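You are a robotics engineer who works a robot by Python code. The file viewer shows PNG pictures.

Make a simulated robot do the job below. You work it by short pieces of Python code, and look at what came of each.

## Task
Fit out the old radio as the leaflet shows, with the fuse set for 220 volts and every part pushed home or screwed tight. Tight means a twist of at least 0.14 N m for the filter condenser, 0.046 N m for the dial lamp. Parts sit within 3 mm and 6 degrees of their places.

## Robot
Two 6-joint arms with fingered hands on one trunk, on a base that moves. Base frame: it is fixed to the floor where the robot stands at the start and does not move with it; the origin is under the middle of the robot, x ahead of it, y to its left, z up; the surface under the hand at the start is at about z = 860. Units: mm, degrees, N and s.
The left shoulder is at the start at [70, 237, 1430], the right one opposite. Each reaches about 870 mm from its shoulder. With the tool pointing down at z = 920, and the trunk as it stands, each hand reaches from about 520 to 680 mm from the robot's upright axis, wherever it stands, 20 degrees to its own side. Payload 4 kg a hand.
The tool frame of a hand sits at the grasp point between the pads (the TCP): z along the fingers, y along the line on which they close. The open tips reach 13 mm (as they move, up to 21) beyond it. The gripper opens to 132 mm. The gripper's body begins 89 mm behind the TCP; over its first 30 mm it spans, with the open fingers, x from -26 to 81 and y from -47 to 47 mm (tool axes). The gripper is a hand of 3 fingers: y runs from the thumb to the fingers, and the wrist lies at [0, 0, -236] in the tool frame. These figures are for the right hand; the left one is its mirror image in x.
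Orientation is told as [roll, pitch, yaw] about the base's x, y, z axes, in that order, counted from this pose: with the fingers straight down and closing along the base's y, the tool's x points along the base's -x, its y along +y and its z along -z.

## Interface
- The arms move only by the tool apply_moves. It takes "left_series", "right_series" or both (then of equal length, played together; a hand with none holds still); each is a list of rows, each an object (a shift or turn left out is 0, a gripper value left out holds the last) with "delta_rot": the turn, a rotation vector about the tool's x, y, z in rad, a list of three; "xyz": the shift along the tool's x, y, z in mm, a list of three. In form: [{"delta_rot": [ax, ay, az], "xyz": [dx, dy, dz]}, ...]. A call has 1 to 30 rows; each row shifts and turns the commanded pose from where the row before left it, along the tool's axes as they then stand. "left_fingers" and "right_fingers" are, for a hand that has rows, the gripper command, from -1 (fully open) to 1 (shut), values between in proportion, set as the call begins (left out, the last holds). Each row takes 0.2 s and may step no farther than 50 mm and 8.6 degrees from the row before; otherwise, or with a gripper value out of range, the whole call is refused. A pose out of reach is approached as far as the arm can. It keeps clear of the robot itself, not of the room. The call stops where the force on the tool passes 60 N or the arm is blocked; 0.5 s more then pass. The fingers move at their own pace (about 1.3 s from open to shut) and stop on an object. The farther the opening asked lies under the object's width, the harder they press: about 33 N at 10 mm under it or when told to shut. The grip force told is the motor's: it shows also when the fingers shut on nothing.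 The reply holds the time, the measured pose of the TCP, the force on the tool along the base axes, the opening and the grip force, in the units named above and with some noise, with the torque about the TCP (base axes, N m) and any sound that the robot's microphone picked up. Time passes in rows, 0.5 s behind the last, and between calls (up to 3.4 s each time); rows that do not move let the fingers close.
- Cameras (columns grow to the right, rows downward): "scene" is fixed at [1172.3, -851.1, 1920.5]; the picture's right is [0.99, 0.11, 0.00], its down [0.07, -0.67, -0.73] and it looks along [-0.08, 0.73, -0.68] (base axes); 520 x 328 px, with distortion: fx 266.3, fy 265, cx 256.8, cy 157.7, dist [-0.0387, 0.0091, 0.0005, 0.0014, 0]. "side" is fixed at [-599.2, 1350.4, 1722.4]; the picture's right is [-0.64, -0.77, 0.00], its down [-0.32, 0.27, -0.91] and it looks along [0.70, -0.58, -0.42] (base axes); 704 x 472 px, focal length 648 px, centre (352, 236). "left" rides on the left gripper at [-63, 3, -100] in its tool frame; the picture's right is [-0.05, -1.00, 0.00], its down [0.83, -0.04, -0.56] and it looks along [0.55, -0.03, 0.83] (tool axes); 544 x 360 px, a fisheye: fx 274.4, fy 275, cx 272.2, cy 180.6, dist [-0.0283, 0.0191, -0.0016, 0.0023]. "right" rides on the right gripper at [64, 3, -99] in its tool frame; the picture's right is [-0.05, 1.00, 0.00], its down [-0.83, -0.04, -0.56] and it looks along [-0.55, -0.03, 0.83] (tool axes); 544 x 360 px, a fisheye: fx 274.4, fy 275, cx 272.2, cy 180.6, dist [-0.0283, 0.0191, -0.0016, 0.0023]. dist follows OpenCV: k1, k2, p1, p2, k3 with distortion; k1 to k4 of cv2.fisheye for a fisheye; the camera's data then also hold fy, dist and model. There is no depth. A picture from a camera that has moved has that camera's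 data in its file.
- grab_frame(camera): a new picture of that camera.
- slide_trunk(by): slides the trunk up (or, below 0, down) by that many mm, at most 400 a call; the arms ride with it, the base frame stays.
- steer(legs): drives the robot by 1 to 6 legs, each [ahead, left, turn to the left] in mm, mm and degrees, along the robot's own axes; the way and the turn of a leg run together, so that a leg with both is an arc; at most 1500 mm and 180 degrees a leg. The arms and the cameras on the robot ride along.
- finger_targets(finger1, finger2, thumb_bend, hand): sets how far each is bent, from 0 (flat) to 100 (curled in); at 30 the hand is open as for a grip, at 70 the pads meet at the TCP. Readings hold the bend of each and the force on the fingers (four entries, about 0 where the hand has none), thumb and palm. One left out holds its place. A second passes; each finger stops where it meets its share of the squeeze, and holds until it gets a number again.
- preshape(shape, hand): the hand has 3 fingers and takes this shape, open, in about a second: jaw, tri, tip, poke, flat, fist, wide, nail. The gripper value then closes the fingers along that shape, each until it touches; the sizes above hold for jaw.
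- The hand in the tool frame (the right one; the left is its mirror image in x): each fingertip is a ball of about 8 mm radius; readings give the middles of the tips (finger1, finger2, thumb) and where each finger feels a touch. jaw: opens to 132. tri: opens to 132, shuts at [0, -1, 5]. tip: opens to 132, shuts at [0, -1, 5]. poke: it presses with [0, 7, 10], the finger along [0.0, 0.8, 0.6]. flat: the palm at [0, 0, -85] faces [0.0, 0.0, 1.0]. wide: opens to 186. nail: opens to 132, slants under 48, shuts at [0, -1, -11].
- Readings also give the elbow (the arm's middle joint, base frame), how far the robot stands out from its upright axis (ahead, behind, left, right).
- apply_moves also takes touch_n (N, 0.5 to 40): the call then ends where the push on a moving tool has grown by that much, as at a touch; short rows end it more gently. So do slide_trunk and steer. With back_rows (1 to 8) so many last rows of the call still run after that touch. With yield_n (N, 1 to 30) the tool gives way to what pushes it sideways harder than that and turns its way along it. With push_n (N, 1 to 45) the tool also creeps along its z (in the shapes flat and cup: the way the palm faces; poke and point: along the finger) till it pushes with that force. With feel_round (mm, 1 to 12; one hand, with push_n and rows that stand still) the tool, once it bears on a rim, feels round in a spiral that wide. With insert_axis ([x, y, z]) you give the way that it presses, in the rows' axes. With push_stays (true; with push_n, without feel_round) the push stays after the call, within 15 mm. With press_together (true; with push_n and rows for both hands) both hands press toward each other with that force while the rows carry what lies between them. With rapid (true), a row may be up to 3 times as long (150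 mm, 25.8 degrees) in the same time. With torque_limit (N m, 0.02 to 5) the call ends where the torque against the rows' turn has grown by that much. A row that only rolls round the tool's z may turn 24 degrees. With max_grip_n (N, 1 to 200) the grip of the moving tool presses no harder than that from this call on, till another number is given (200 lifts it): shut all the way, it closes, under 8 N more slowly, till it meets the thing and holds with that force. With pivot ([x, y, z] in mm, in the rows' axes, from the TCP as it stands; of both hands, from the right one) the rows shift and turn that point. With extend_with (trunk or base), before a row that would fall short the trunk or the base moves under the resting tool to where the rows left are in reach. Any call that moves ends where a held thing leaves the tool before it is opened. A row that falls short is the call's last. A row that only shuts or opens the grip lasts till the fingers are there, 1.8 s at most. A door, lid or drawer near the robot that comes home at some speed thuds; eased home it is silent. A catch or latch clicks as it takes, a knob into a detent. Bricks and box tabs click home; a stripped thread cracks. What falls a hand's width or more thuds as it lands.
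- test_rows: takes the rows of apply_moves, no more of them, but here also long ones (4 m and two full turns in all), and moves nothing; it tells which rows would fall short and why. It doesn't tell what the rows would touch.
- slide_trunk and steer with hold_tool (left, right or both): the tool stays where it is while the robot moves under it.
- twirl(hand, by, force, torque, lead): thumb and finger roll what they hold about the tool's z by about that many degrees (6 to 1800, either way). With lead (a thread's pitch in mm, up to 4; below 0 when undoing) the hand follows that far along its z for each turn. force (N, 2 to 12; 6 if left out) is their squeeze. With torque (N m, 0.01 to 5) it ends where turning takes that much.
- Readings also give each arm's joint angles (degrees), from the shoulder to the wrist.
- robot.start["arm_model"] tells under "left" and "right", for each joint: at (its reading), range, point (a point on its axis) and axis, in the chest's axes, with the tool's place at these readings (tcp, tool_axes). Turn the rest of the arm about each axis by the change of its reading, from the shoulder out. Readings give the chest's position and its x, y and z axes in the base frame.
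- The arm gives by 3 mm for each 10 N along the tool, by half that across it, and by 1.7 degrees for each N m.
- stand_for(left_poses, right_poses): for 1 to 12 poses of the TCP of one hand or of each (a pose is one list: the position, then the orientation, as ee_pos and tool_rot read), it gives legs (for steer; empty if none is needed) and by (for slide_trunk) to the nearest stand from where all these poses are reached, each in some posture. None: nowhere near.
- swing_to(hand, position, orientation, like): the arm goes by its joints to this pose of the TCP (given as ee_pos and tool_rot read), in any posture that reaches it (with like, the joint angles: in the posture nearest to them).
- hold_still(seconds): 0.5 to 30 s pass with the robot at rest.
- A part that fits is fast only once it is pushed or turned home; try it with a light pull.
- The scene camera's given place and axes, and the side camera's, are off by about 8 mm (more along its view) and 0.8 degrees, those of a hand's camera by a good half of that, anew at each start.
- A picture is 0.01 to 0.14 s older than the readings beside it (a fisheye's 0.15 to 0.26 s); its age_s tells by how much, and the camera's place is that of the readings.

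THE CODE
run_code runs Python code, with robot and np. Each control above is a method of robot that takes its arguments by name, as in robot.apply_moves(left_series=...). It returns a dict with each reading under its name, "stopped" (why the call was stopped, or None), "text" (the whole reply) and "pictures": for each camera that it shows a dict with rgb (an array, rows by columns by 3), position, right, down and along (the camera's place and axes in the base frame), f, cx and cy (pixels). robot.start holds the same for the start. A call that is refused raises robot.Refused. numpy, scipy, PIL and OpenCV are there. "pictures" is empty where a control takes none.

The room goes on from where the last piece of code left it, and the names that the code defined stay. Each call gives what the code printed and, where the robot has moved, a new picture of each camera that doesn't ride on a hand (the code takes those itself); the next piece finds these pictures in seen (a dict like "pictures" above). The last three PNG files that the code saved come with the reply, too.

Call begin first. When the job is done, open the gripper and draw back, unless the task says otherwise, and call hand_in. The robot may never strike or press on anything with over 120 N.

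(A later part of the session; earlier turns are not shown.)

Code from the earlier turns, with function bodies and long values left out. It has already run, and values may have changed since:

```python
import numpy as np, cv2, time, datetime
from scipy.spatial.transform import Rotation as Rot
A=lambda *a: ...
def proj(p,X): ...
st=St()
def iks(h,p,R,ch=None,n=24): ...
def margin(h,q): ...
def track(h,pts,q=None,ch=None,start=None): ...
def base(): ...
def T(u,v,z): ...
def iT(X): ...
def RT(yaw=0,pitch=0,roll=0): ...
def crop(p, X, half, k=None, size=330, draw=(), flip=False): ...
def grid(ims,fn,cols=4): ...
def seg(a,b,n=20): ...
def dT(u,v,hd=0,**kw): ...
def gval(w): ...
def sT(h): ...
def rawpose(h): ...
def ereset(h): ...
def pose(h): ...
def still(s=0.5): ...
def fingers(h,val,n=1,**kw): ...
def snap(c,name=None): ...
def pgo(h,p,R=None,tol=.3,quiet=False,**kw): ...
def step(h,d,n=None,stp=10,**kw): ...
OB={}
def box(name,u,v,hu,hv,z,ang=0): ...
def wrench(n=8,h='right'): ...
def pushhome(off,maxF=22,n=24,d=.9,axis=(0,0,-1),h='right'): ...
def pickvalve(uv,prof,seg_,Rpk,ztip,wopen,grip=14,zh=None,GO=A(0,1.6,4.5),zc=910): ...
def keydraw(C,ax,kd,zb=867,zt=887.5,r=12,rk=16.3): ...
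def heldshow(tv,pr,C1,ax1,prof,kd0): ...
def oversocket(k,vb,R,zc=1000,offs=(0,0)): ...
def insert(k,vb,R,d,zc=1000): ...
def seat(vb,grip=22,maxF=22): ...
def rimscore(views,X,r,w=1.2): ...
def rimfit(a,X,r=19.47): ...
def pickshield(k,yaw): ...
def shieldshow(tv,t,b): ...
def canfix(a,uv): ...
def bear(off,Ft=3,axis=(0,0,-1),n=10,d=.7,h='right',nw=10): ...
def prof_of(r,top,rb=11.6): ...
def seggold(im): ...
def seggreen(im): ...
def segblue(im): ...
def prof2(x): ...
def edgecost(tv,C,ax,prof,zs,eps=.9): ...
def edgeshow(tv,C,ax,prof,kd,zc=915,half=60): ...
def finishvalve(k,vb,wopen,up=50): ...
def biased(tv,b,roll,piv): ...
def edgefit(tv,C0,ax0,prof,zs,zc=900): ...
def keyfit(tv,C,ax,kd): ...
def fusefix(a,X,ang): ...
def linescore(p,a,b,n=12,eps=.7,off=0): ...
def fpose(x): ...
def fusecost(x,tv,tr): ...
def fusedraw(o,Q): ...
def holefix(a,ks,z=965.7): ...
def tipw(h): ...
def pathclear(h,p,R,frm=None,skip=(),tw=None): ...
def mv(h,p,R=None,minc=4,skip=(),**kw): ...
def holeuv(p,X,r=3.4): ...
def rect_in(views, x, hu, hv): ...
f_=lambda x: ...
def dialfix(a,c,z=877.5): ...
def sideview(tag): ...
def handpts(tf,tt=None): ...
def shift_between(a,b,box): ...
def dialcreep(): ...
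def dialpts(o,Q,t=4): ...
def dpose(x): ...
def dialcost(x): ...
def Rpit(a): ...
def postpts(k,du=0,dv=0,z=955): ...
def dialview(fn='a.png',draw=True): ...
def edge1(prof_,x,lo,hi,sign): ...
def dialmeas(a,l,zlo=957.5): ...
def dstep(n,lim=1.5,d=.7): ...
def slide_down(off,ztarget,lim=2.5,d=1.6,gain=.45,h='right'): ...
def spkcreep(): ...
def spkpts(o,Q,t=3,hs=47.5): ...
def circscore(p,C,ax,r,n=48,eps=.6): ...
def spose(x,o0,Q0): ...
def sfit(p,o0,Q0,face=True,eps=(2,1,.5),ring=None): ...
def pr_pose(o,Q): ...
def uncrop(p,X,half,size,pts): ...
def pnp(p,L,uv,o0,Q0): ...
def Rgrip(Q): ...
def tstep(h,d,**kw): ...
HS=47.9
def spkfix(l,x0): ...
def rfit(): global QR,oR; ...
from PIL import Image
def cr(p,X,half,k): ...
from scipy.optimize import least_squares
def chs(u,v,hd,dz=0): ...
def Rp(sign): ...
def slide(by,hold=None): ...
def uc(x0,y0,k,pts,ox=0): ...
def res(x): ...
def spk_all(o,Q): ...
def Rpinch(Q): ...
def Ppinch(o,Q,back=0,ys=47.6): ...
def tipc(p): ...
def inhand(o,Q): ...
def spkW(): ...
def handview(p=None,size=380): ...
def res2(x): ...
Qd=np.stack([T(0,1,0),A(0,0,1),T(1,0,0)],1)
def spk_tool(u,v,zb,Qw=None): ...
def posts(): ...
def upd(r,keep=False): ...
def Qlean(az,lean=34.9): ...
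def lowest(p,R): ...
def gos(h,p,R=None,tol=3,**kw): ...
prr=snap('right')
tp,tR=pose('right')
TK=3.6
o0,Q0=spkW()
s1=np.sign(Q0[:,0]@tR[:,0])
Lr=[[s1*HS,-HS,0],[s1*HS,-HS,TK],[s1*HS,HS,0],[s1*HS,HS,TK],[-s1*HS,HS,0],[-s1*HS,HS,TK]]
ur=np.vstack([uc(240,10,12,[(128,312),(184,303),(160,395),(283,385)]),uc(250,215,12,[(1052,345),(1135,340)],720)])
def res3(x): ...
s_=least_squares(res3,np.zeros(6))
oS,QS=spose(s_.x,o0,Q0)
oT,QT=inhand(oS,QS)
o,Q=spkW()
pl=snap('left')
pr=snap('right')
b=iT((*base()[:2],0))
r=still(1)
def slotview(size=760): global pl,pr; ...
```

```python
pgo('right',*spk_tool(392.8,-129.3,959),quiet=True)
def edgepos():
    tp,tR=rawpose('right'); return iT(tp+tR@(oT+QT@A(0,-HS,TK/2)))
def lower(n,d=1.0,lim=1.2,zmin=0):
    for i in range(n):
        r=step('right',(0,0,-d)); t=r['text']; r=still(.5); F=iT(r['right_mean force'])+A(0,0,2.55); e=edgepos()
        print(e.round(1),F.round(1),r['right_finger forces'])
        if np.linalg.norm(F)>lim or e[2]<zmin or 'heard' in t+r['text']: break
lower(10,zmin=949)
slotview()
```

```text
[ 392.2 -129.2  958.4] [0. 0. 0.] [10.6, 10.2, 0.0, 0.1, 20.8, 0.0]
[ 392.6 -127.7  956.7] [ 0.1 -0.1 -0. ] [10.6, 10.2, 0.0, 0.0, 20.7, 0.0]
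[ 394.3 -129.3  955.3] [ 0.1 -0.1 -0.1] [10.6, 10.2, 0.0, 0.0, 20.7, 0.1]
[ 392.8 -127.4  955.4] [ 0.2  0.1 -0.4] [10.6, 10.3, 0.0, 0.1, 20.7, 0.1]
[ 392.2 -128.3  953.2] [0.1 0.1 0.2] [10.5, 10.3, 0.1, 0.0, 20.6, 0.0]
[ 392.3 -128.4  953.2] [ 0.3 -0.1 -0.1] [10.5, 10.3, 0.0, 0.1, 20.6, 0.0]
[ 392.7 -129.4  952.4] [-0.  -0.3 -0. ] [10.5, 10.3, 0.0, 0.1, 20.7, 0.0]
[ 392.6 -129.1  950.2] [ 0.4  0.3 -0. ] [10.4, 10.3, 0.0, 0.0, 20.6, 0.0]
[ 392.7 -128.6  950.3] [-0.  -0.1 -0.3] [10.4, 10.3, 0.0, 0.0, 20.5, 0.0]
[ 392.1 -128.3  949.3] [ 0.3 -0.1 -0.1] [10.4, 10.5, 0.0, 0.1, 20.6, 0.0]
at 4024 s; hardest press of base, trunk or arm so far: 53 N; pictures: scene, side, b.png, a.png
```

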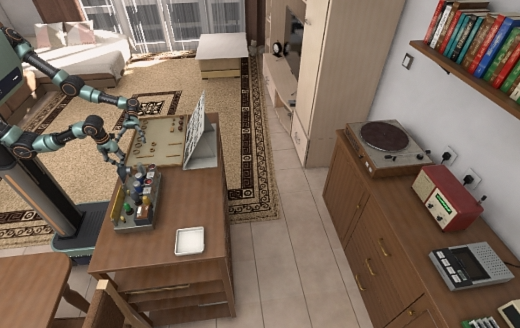

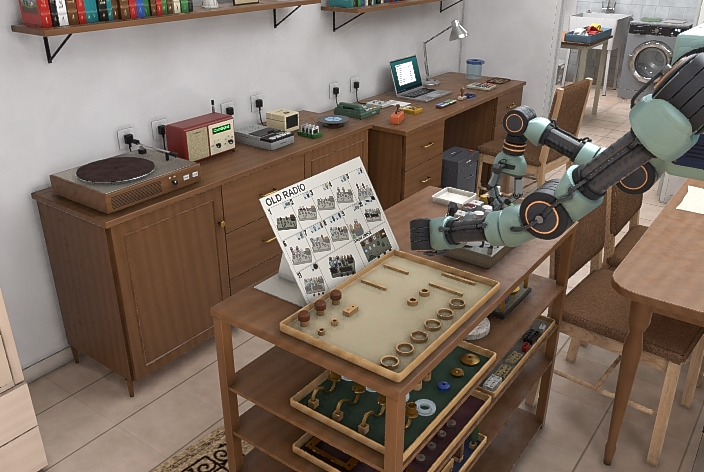

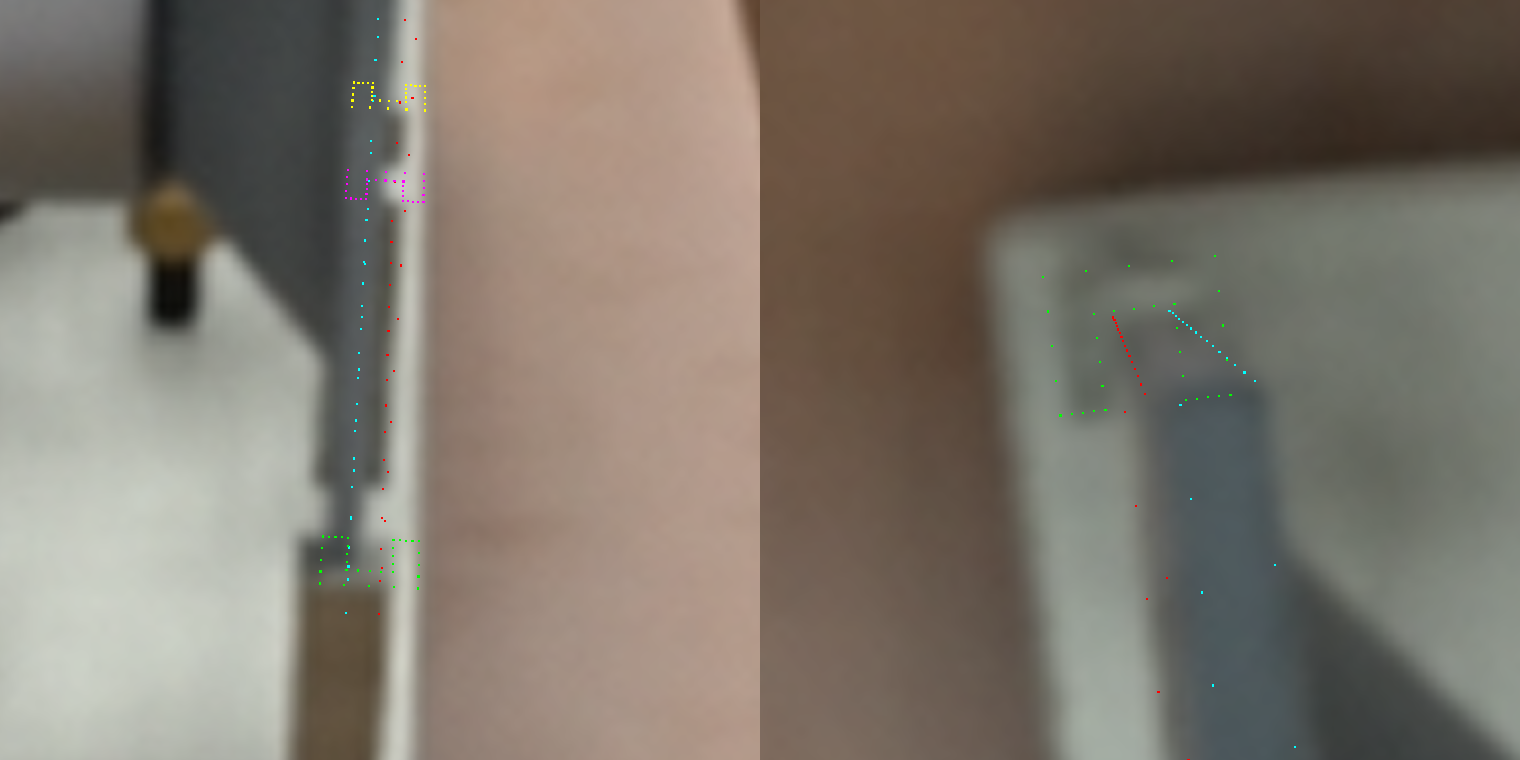

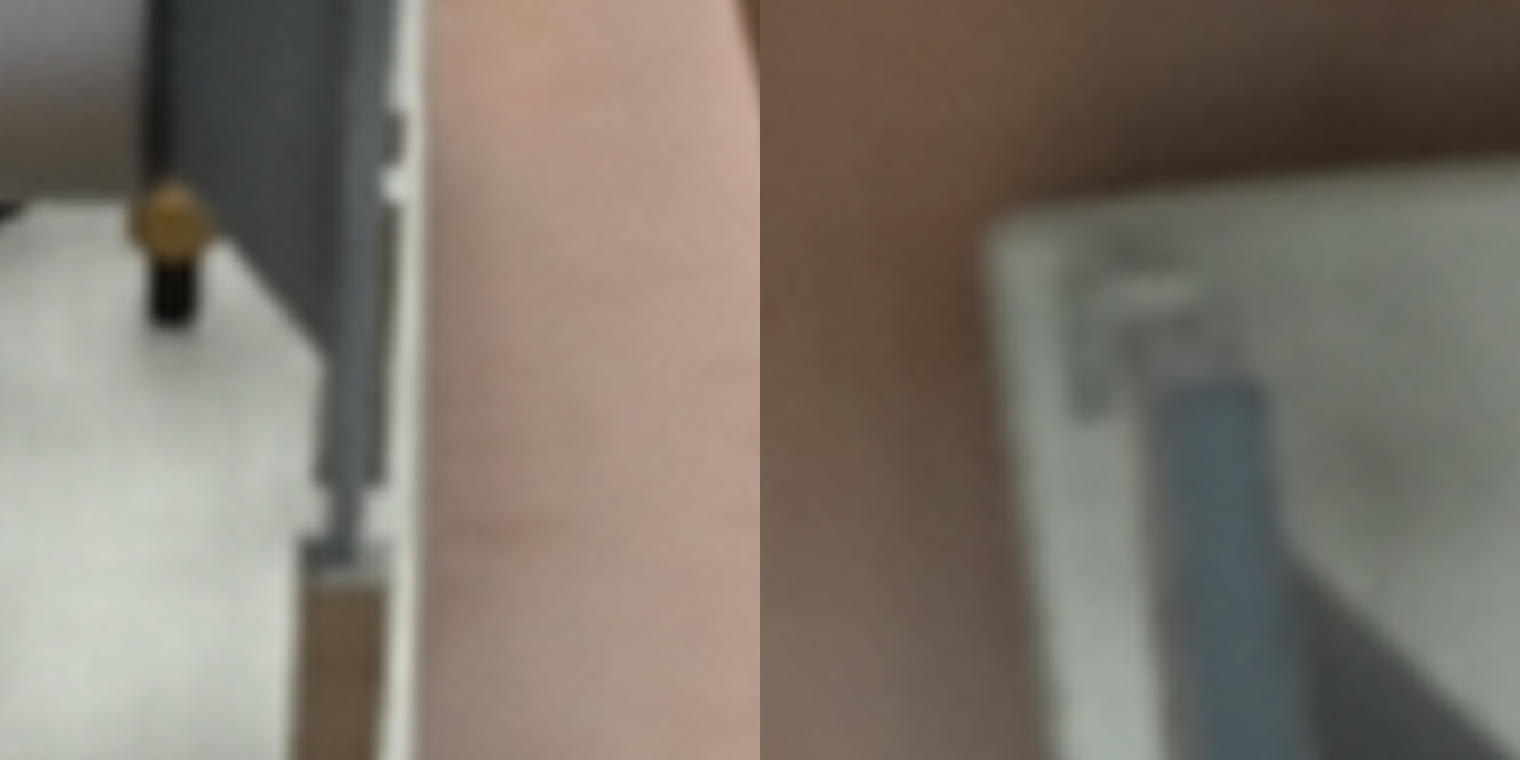

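```python
def lower2(n,d=2.0,lim=3,zmin=0,gain=.35):
    lat=A(0,0)
    for i in range(n):
        r=step('right',(lat[0],lat[1],-d)); t=r['text']; r=still(.5); F=iT(r['right_mean force'])+A(0,0,2.55); e=edgepos()
        print(e.round(1),F.round(1),r['right_finger forces'])
        lat=np.clip(np.where(abs(F[:2])>.5,F[:2]*gain,0),-.5,.5)
        if np.linalg.norm(F)>lim or e[2]<zmin or 'heard' in t+r['text']: break
lower2(24,zmin=910)
pl=snap('left'); pr=snap('right'); o,Q=spkW()
grid([crop(pl,T(392,-110,950),70,size=760),handview(pr,760)],'b.png',2)
```

```text
[ 394.4 -128.5  946.9] [-0.2  0.  -0.4] [10.5, 10.2, 0.0, 0.0, 20.8, 0.1]
[ 392.8 -129.4  945.5] [ 0.5 -0.2  0.1] [10.4, 10.3, 0.0, 0.1, 20.6, 0.0]
[ 392.9 -127.4  943.5] [0.4 0.1 0.1] [10.4, 10.3, 0.0, 0.1, 20.6, 0.0]
[ 392.2 -128.7  940.7] [-0.   0.2  0.1] [10.5, 10.4, 0.1, 0.0, 20.6, 0.0]
[ 391.6 -128.5  939.5] [ 0.2 -0.1 -0.1] [10.4, 10.3, 0.0, 0.1, 20.6, 0.1]
[ 391.7 -129.1  937.5] [ 0.1 -0.1  0.1] [10.4, 10.4, 0.1, 0.0, 20.5, 0.0]
[ 393.6 -129.1  935.7] [ 0.1 -0.2 -0.1] [10.7, 10.3, 0.1, 0.1, 20.5, 0.1]
[ 393.3 -128.2  932.3] [-0.3 -0.1 -0. ] [10.3, 10.2, 0.0, 0.1, 20.7, 0.0]
[ 393.4 -129.8  930.6] [0.4 0.  0.1] [10.4, 10.3, 0.0, 0.0, 20.7, 0.0]
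[ 392.9 -130.6  928.9] [0.3 0.6 0.2] [10.4, 10.5, 0.0, 0.1, 20.4, 0.0]
[ 391.9 -128.4  925.7] [ 0.6 -0.2  0.3] [10.3, 10.2, 0.0, 0.0, 20.3, 0.0]
[ 392.6 -128.5  924.6] [ 0.3 -0.  -0.1] [10.4, 10.2, 0.1, 0.0, 20.2, 0.0]
[ 393.5 -128.9  921.9] [ 0.2 -0.4  0.3] [10.5, 10.0, 0.0, 0.0, 20.3, 0.0]
[ 392.7 -128.4  920.2] [ 0.4 -0.1  0.2] [10.2, 10.2, 0.0, 0.0, 20.2, 0.1]
[ 393.6 -127.6  918.4] [ 0.3 -0.2 -0.2] [10.4, 10.1, 0.1, 0.0, 20.4, 0.1]
[ 392.3 -128.7  917.1] [ 0.2  0.2 -0.1] [10.3, 10.2, 0.0, 0.0, 20.2, 0.0]
[ 392.8 -128.8  915.9] [-0.2  0.2  0.3] [10.5, 10.0, 0.1, 0.0, 20.1, 0.1]
[ 393.2 -130.5  913.2] [ 0.3 -0.  -0.2] [10.3, 10.2, 0.1, 0.0, 20.3, 0.0]
[ 393.8 -130.6  911.5] [-0.3  1.   0.4] [10.6, 9.8, 0.0, 0.0, 20.4, 0.0]
[ 392.2 -129.6  909.2] [0.6 0.3 0.4] [10.3, 10.0, 0.0, 0.0, 20.3, 0.0]
at 4046 s; hardest press of base, trunk or arm so far: 53 N; pictures: scene, side, b.png
```

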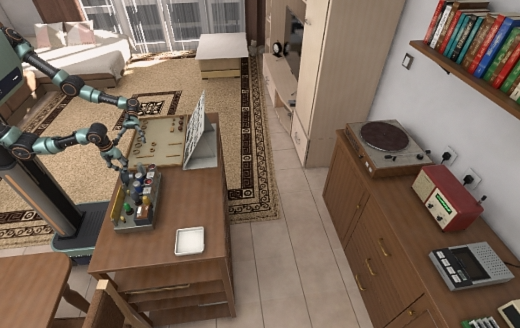

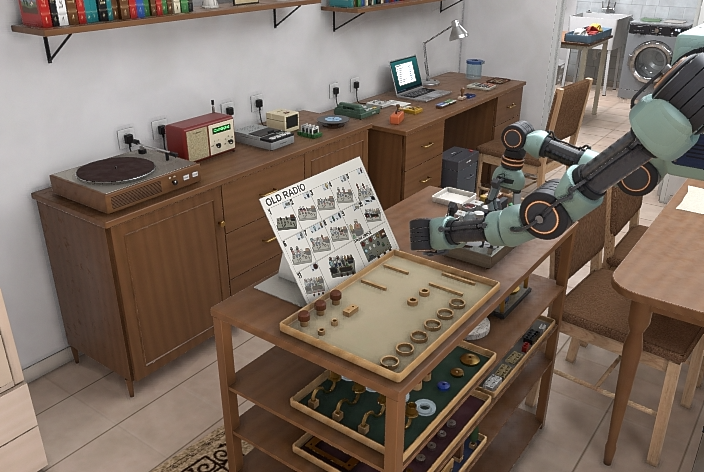

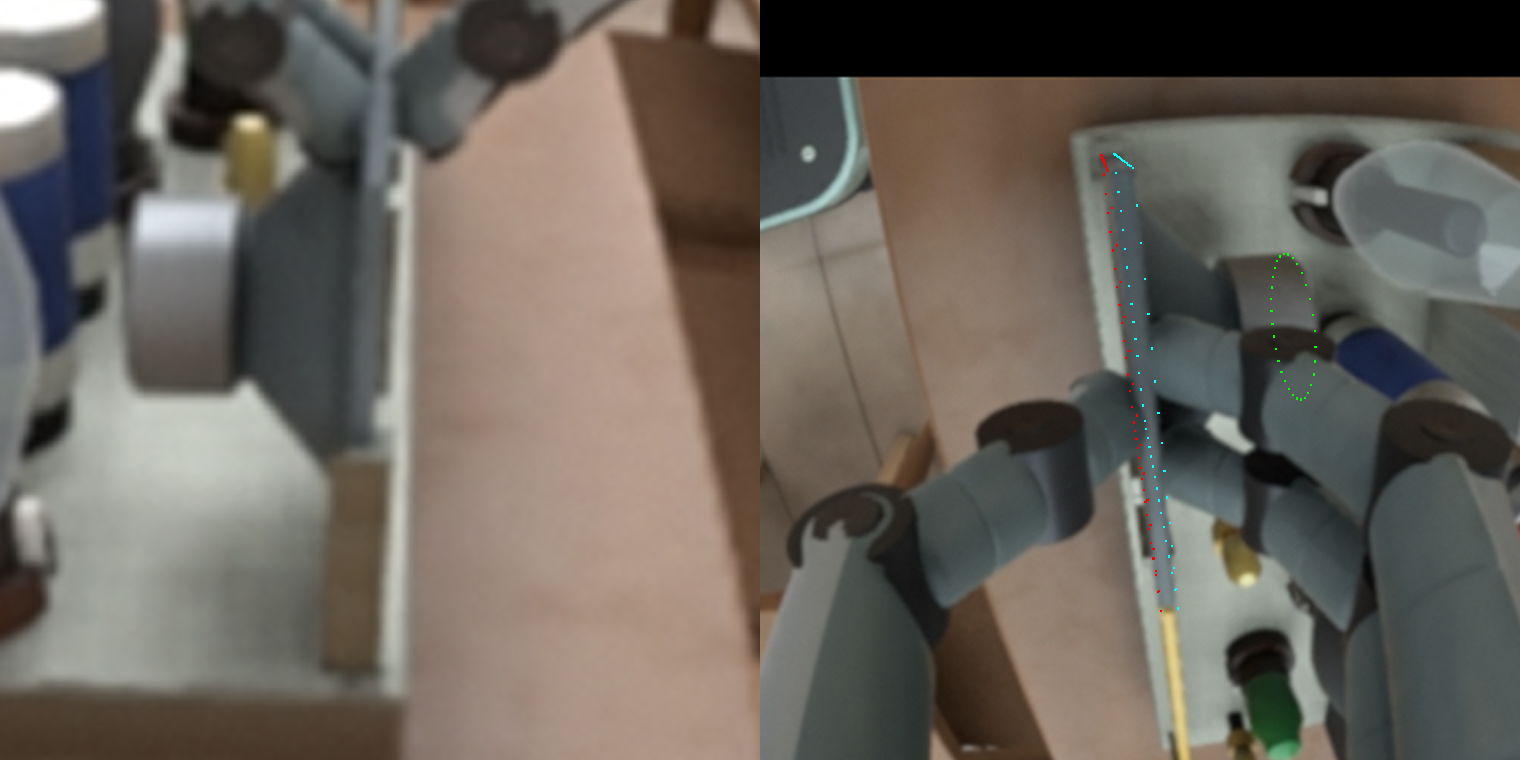

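```python
lower2(14,d=.8,lim=11,zmin=900)
```

```text
[ 391.8 -129.7  908.8] [0.2 0.6 0.4] [10.3, 10.3, 0.0, 0.0, 20.3, 0.1]
[ 392.9 -129.2  908.2] [0.2 0.1 0.3] [10.3, 10.4, 0.1, 0.0, 20.1, 0.0]
[ 391.7 -130.4  905.9] [ 0.2  0.5 -0. ] [10.1, 10.4, 0.0, 0.0, 20.1, 0.0]
[ 392.1 -130.   905.4] [0.1 0.3 0.5] [10.3, 10.3, 0.1, 0.0, 20.2, 0.0]
[ 392.4 -130.1  905.2] [-0.3  1.2  3.5] [10.4, 10.4, 0.0, 0.1, 21.2, 0.0]
[ 391.8 -130.   905.1] [ 0.5 -0.3  3.6] [10.7, 10.7, 0.0, 0.1, 20.9, 0.0]
[ 393.1 -129.4  905.8] [ 0.3 -1.3  6.4] [11.1, 10.7, 0.0, 0.0, 21.6, 0.1]
[ 393.8 -129.4  905.7] [-0.3 -0.4  8.4] [11.5, 10.9, 0.0, 0.1, 22.2, 0.0]
[ 393.8 -129.4  905.7] [-0.1 -0.5  7.4] [11.5, 10.9, 0.1, 0.0, 22.1, 0.0]
[ 393.8 -129.3  905.6] [ 0.2 -0.3  9.9] [12.6, 11.2, 0.0, 0.0, 22.7, 0.0]
[ 393.8 -129.3  905.5] [ 0.2 -0.3 11.1] [12.7, 11.2, 0.0, 0.0, 22.8, 0.1]
at 4056 s; hardest press of base, trunk or arm so far: 53 N; pictures: scene, side
```

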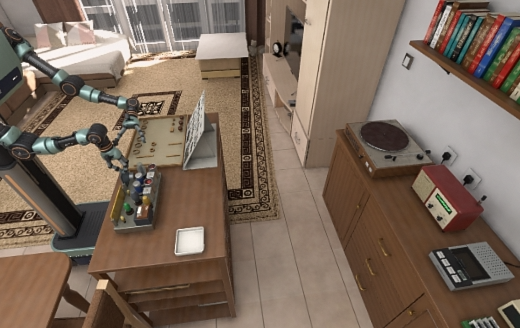

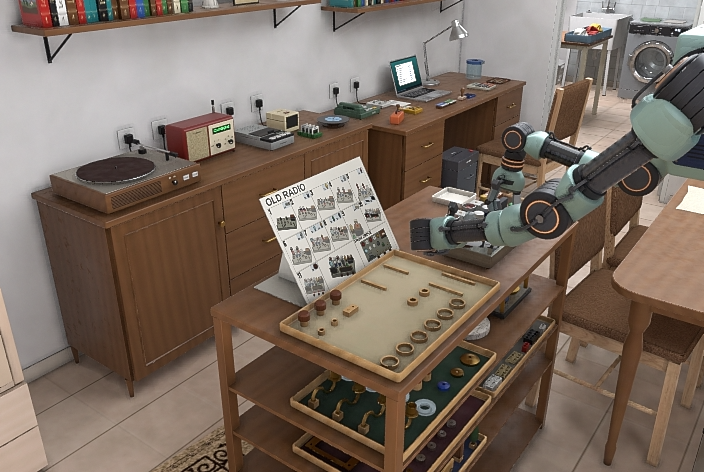

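```python
lower2(8,d=.8,lim=19,zmin=900)
print('pull')
for i in range(16):
    step('right',(0,0,.9)); r=still(.5); F=iT(r['right_mean force'])+A(0,0,2.55); print(edgepos().round(1),F.round(1),r['right_finger forces'])
    if F[2]<-2.5 or edgepos()[2]>908: break
```

```text
[ 394.3 -129.3  905.4] [-0.  -0.1 13.4] [13.1, 11.4, 0.0, 0.0, 23.2, 0.0]
[ 394.5 -128.9  905. ] [ 0.  -0.6 14.9] [13.8, 11.4, 0.0, 0.0, 23.8, 0.0]
[ 394.4 -128.9  904.9] [ 0.8 -0.7 16.6] [14.7, 11.6, 0.0, 0.0, 24.2, 0.0]
[ 394.4 -128.9  904.9] [ 0.3 -0.3 16.2] [14.8, 11.6, 0.1, 0.0, 24.3, 0.0]
[ 394.6 -129.2  904.8] [ 0.3  0.8 17.9] [15.6, 11.6, 0.0, 0.1, 24.8, 0.0]
[ 395.3 -129.1  904.7] [-2.2  1.1 20.1] [15.3, 12.6, 0.0, 0.1, 26.6, 0.0]
pull
[ 394.9 -129.3  904.7] [-0.4  1.1 18.4] [14.8, 12.7, 0.0, 0.0, 25.3, 0.0]
[ 394.5 -129.4  904.7] [-1.   1.1 16.6] [14.2, 12.3, 0.1, 0.1, 25.3, 0.1]
[ 394.3 -129.4  904.8] [ 0.3 -0.3 14.4] [13.5, 12.3, 0.0, 0.0, 24.0, 0.0]
[ 393.9 -129.4  904.9] [ 0.8  0.3 13.2] [13.2, 12.0, 0.0, 0.0, 23.6, 0.0]
[ 394.2 -129.4  904.9] [ 0.9 -0.  11.2] [12.7, 11.7, 0.0, 0.0, 23.3, 0.0]
[ 394.1 -129.4  905. ] [0.1 0.5 9.6] [12.0, 11.5, 0.0, 0.0, 22.9, 0.0]
[ 393.6 -129.6  905.1] [0.5 0.1 7.9] [11.7, 11.6, 0.0, 0.1, 22.6, 0.0]
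[ 393.6 -129.9  904.9] [0.2 0.3 6.4] [11.5, 11.4, 0.1, 0.0, 22.2, 0.1]
[ 394.1 -129.9  904.9] [0.4 0.6 5.8] [11.0, 11.0, 0.0, 0.0, 21.7, 0.0]
[ 393.4 -129.9  905. ] [0.1 0.7 4.2] [10.9, 10.8, 0.0, 0.1, 21.1, 0.0]
[ 392.  -130.5  905.6] [0.2 1.4 2.2] [10.6, 10.5, 0.0, 0.1, 20.3, 0.0]
[ 392.3 -130.5  905.7] [0.4 1.7 1.9] [10.3, 10.2, 0.0, 0.0, 20.5, 0.0]
[ 393.4 -130.9  906.1] [0.2 1.2 0. ] [10.4, 9.9, 0.0, 0.0, 20.2, 0.2]
[ 392.3 -131.2  907.3] [ 0.4  0.7 -0.3] [10.3, 10.4, 0.1, 0.0, 20.1, 0.0]
[ 391.8 -130.2  909.3] [ 0.7  1.3 -1. ] [10.1, 10.5, 0.1, 0.0, 19.9, 0.0]
at 4075 s; hardest press of base, trunk or arm so far: 53 N; pictures: scene, side
```

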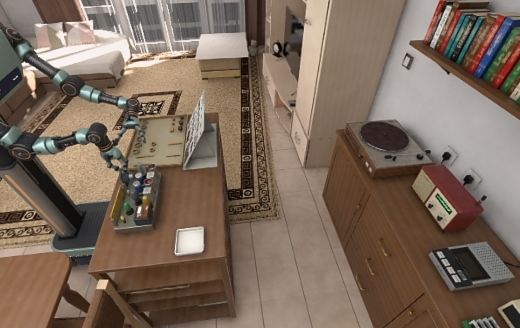

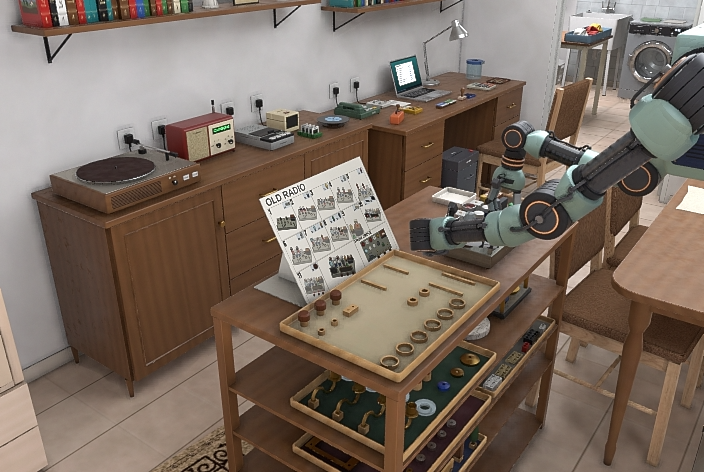

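```python
step('right',(0,.6,0))
lower2(14,d=.9,lim=10,zmin=900)
for i in range(10):
    step('right',(0,0,.8)); r=still(.5); F=iT(r['right_mean force'])
    if F[2]<1.2: break
print(edgepos(),F)
fingers('right',gval(8),n=2); fingers('right',gval(24),n=2)
tp,tR=pose('right'); gos('right',tp+A(0,0,45),tR,step=6)
box('spk',392.2,-129,2,48,1001.5,0) if False else None
print(type(OB))
still(1); pl=snap('left'); pr=snap('right')
oF=T(390.4,-129.2,905.4+HS)
grid([crop(pl,T(392,-110,950),70,size=760,draw=spkpts(oF,Qd,TK,HS)[:2]),crop(pr,T(392,-129,990),70,size=760,draw=spkpts(oF,Qd,TK,HS))],'b.png',2)
```

```text
[ 391.6 -129.8  908.9] [0.7 0.3 0.2] [10.2, 10.6, 0.0, 0.0, 19.8, 0.1]
[ 393.2 -130.5  907.6] [ 0.4 -0.   0.1] [10.0, 10.3, 0.0, 0.0, 20.1, 0.0]
[ 393.2 -130.4  907.7] [0.4 0.2 0.2] [10.0, 10.3, 0.0, 0.0, 20.0, 0.0]
[ 393.3 -130.4  907.1] [0.3 0.9 1.5] [10.2, 10.4, 0.1, 0.1, 20.5, 0.0]
[ 392.1 -129.6  906.7] [0.4 1.  2.7] [10.7, 10.5, 0.0, 0.0, 20.5, 0.0]
[ 392.8 -129.5  906.5] [0.  0.7 6.1] [10.9, 10.6, 0.1, 0.0, 21.0, 0.0]
[ 392.9 -129.5  906.4] [ 0.2 -0.   7.9] [11.5, 10.9, 0.0, 0.0, 21.4, 0.1]
[ 392.9 -129.5  906.4] [0.1 0.5 7.4] [11.3, 10.9, 0.1, 0.1, 21.5, 0.1]
[ 393.3 -129.7  906.4] [ 0.4 -0.6  9. ] [12.0, 11.3, 0.0, 0.0, 21.9, 0.0]
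[ 393.6 -129.7  906.3] [ 0.4 -0.  11.2] [12.4, 11.4, 0.1, 0.0, 22.3, 0.0]
[ 392.74 -128.6   906.31] [-0.25 -1.01 -0.13]
<class 'dict'>
at 4096 s; hardest press of base, trunk or arm so far: 53 N; pictures: scene, side, b.png
```

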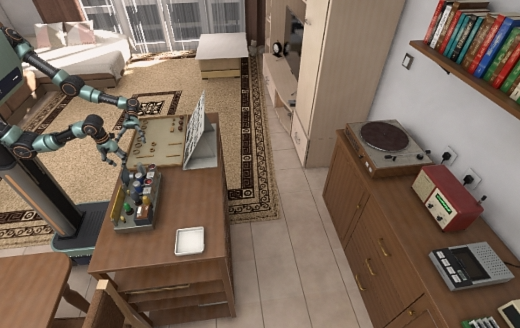

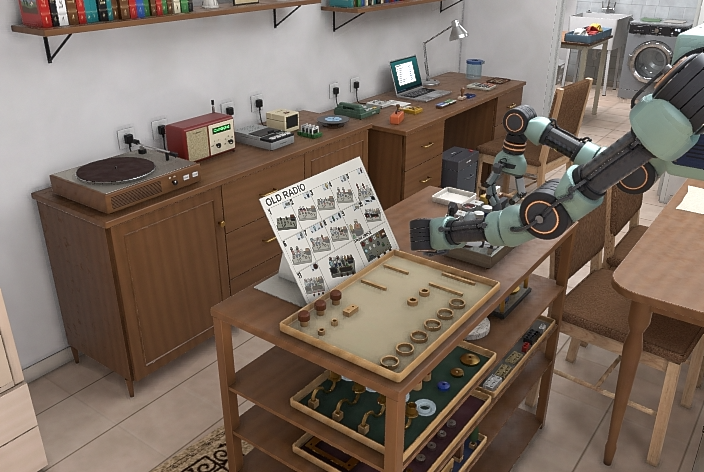

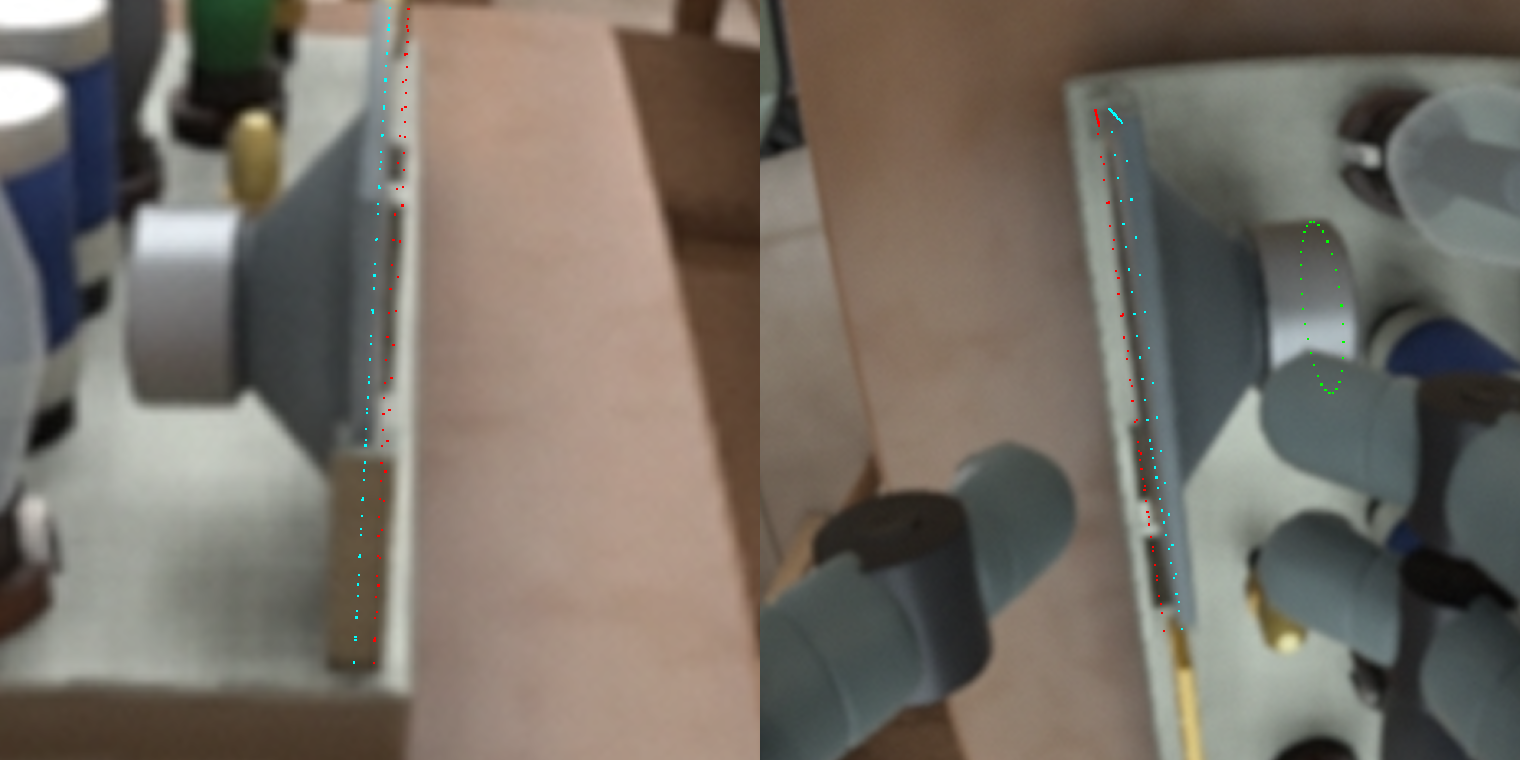

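```python
OB['spk']=('b',393,-129.2,3,48,1001.5,0); OB['mag']=('b',417,-129.2,21,40,993,0)
Rd=RT(-90)
fingers('right',gval(18))
print(track('right',[(T(392.5,-200,1045),Rd),(T(392.5,-296,1040),Rd),(T(392.5,-296,975),Rd)]))
print(pathclear('right',T(392.5,-296,975),Rd,frm=(T(392.5,-296,1040),Rd),skip=('dial',)))
gos('right',T(392.5,-200,1045),Rd,step=15,astep=3); gos('right',T(392.5,-296,1020),Rd,step=15); pgo('right',T(392.8,-296,1000),Rd,quiet=True)
still(.7); pr=snap('right'); pl=snap('left')
dl=[np.vstack([seg(T(392.2+s*2,-206,977.5),T(392.2+s*2,-386,977.5),40)]) for s in (-1,1)]
grid([crop(pl,T(392,-296,975),60,size=760,draw=dl+tipc(pl)),crop(pr,T(392,-285,977),60,size=760,draw=dl)],'b.png',2)
```

```text
(array([ 33.,  19.,   0.,  54.,  16., -88., -11.]), np.float64(10.5), np.float64(0.0))
(0.1, 'green')
at 4103 s; hardest press of base, trunk or arm so far: 53 N; pictures: scene, side, b.png
```

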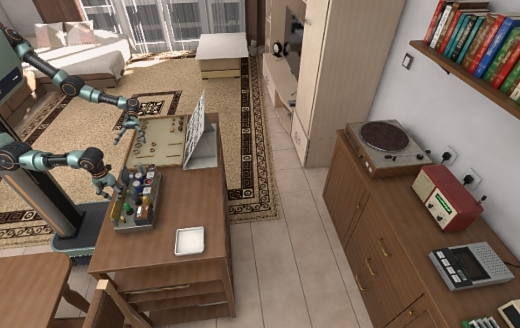

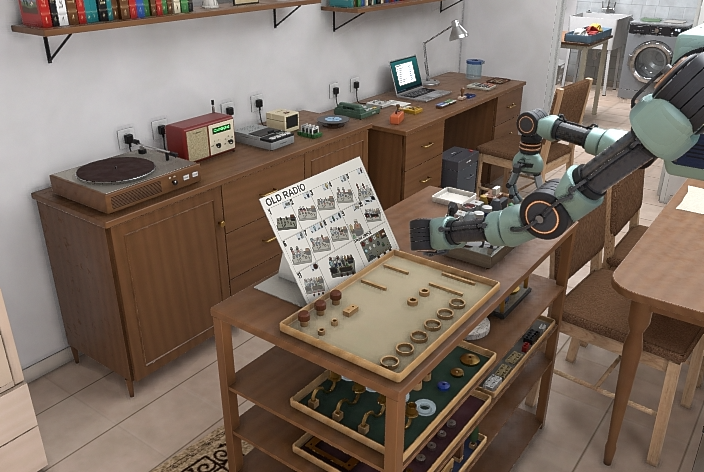

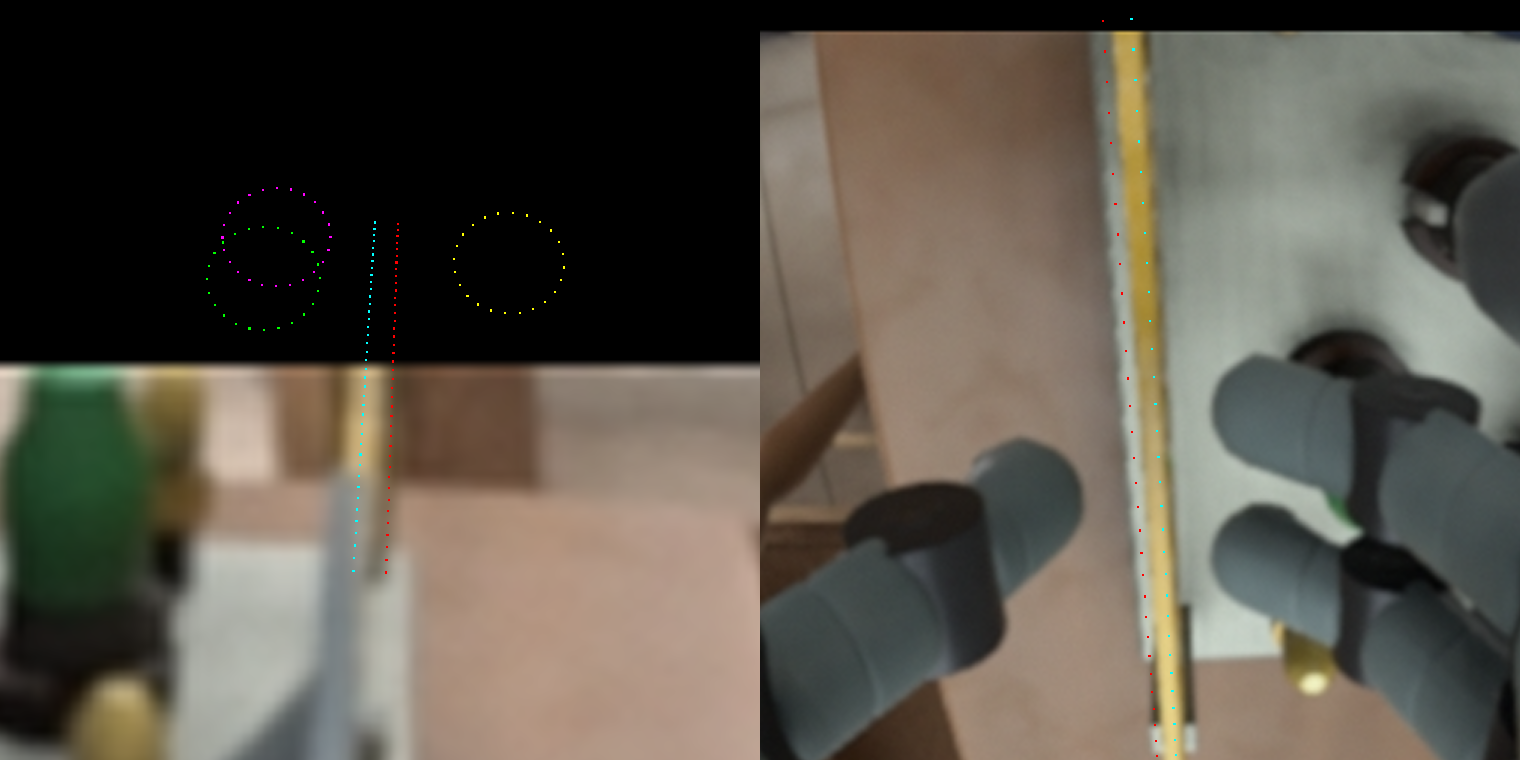

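```python
ft_=A(st.r['right_fingertips']); print(ft_)
yf=ft_[:2,1].mean()+1.0
pgo('right',T(393.8-yf,-296,1000),Rd,quiet=True); print(pathclear('right',T(393.8-yf,-296,987),Rd,skip=('dial',)))
pgo('right',T(393.8-yf,-296,994),Rd,quiet=True)
ok=pushhome(A(0,yf,13.5),maxF=15,n=22,d=.8); print(ok, st.r['right_finger forces'],st.r['right_touch'])
pr=snap('right')
tp,tR=pose('right'); gos('right',tp+A(0,0,45),tR,step=5,tol=8)
still(.5); pr2=snap('right')
grid([crop(pr,T(392,-285,977),60,size=760,draw=dl),crop(pr2,T(392,-285,977),100,size=760,draw=dl)],'b.png',2)
```

```text
[[ 11.8  16.5   5.4]
 [-11.6  15.7   5. ]
 [ -0.2 -18.5   4.1]]
(18.3, 'green')
0 [ 0.11 -0.24 -0.03] [ 393.7 -295.6  978.8] 18.1 0.0
1 [0.09 0.27 0.3 ] [ 393.4 -296.1  978.5] 18.1 0.0
2 [-0.32 -0.44  0.95] [ 393.4 -295.5  978.1] 18.1 0.0
3 [-0.25 -0.01  1.78] [ 393.5 -295.2  978.3] 18.5 0.2
4 [0.01 1.23 3.03] [ 393.3 -295.2  978.3] 18.4 0.0
5 [-0.02  0.97  4.17] [ 393.3 -295.2  978.2] 19.0 0.1
6 [-0.92  1.33  6.67] [ 394.6 -295.8  978. ] 17.8 0.1
7 [-1.42  1.03  7.94] [ 394.5 -295.9  978. ] 18.5 0.1
8 [-1.3   0.87  8.51] [ 395.1 -296.4  976.7] 18.9 0.1
9 [-1.18  0.94 10.48] [ 395.4 -296.5  977. ] 17.8 0.0
10 [-1.23  0.95 11.57] [ 395.5 -296.5  976.6] 18.6 0.0
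11 [-0.91 -0.41 12.63] [ 395.9 -296.3  977.5] 18.2 0.1
12 [-1.24  0.41 14.16] [ 395.6 -296.4  977.8] 17.7 0.1
13 [-1.29  1.3  15.07] [ 396.  -296.4  977.1] 18.9 0.1
False [7.5, 7.1, 0.0, 0.0, 0.1, 0.0] [[11.0, 14.7, 13.7], [-12.0, 14.3, 14.2], None]
at 4122 s; hardest press of base, trunk or arm so far: 53 N; pictures: scene, side, b.png
```

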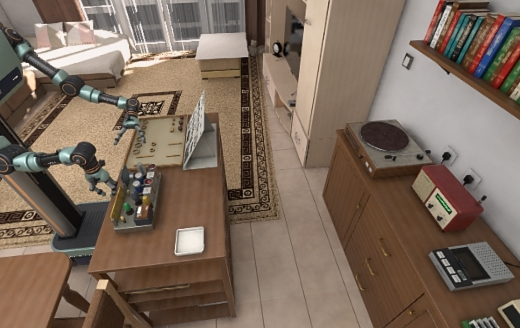

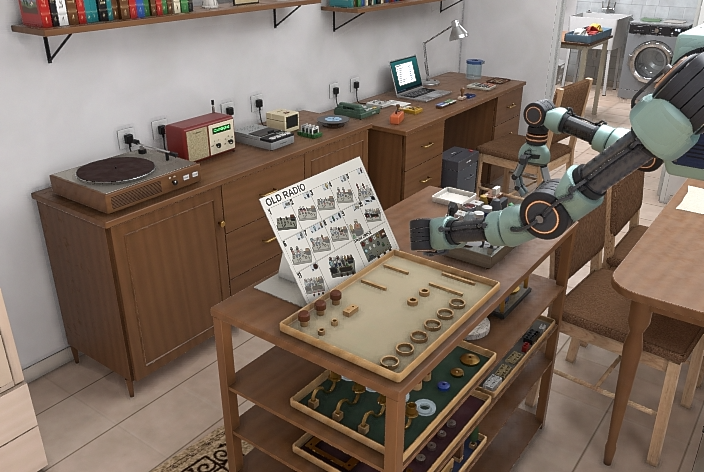

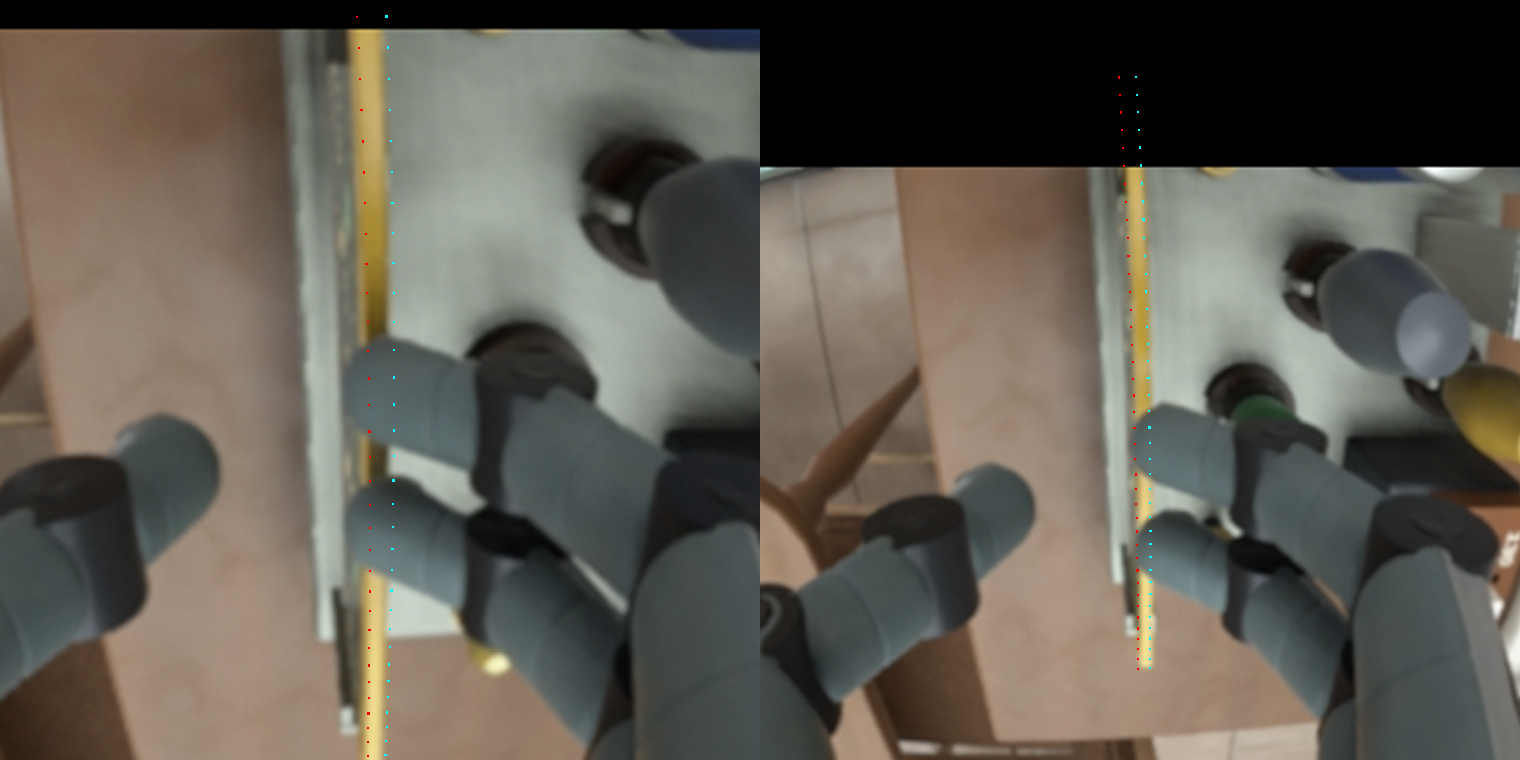

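```python
b=iT((*base()[:2],0))
print(track('right',[(T(b[0]+510,b[1]-330,1065),RT(-90,0,15)),(T(b[0]+510,b[1]-260,1065),RT(-135,15,10))]))
gos('right',T(b[0]+520,b[1]-330,1068),RT(-90,0,15),step=20,astep=4,tol=6)
print(iT(RT(-180,14)[:,2]),iT(RT(-180,14)[:,0]),iT(RT(0,14)[:,2]),iT(RT(0,-14)[:,2]))
gos('left',T(b[0]+490,b[1]+20,1045),RT(-90,-68),tol=6)
fingers('right',gval(70))
dT(-20,600); sT('right'); sT('left')
```

```text
(array([  8.,   7.,   0., 108.,  10., -99.,  49.]), np.float64(14.0), np.float64(0.1))
[ 0.24  0.   -0.97] [0.97 0.   0.24] [-0.24  0.   -0.97] [ 0.24 -0.   -0.97]
base [-163.2  575.2   14.2]
base uv [-19.2 597.6]
right t 4130.2 uvz [ 501.8  273.4 1067.2] rpy [ 14.7  -0.2 -90.1] F [ 0.  -0.2 -0.6] M [0.012, 0.007, -0.01] w 69.4 g 0.0 q [ 10  19   0 103  18 -98   4]
left t 4130.2 uvz [ 472.8  622.4 1046.1] rpy [ -0.4 -68.1 -89.6] F [-1.   0.6 -0.2] M [-0.0, 0.041, -0.01] w 132.3 g 0.1 q [ 13   0   0  72  69 -88  -4]
at 4130 s; hardest press of base, trunk or arm so far: 53 N; pictures: scene, side
```

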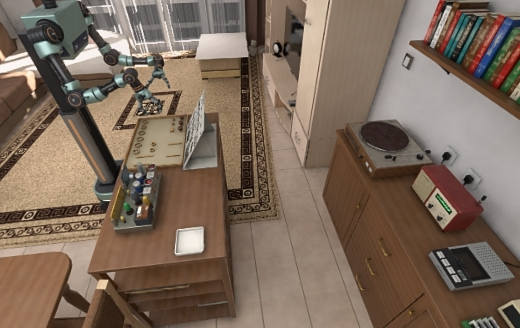

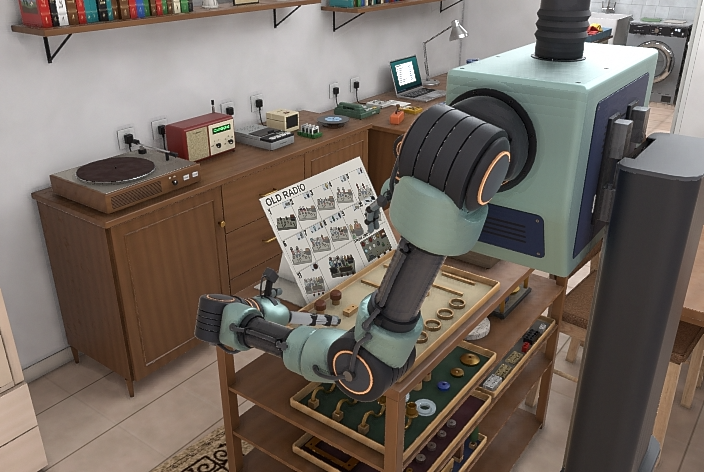

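```python
Rk=RT(0,-14)
print(track('right',[(T(520,330,1030),RT(0,-30)),(T(560,360,975),RT(0,-35))]))
gos('right',T(520,330,1030),RT(0,-30),step=20,astep=6); fingers('right',-1); still(.6)
pa=snap('right')
gos('right',T(570,365,965),RT(0,-25),step=20,astep=6); still(.6); sT('right')
pb=snap('right')
Image.fromarray(pa['rgb']).resize((1360,900),Image.LANCZOS).save('a1.png')
Image.fromarray(pb['rgb']).resize((1360,900),Image.LANCZOS).save('a2.png')
```

```text
(array([  5.,   2.,   0.,  89.,   3., -59., -90.]), np.float64(18.3), np.float64(0.0))
right t 4138.1 uvz [570.5 364.3 964.7] rpy [  0.1 -25.    0.1] F [-0.5  0.  -0.6] M [-0.01, 0.002, 0.0] w 131.7 g 0.0 q [ 12   0   0  82   0 -69 -90]
at 4138 s; hardest press of base, trunk or arm so far: 53 N; pictures: scene, side, a1.png, a2.png
```

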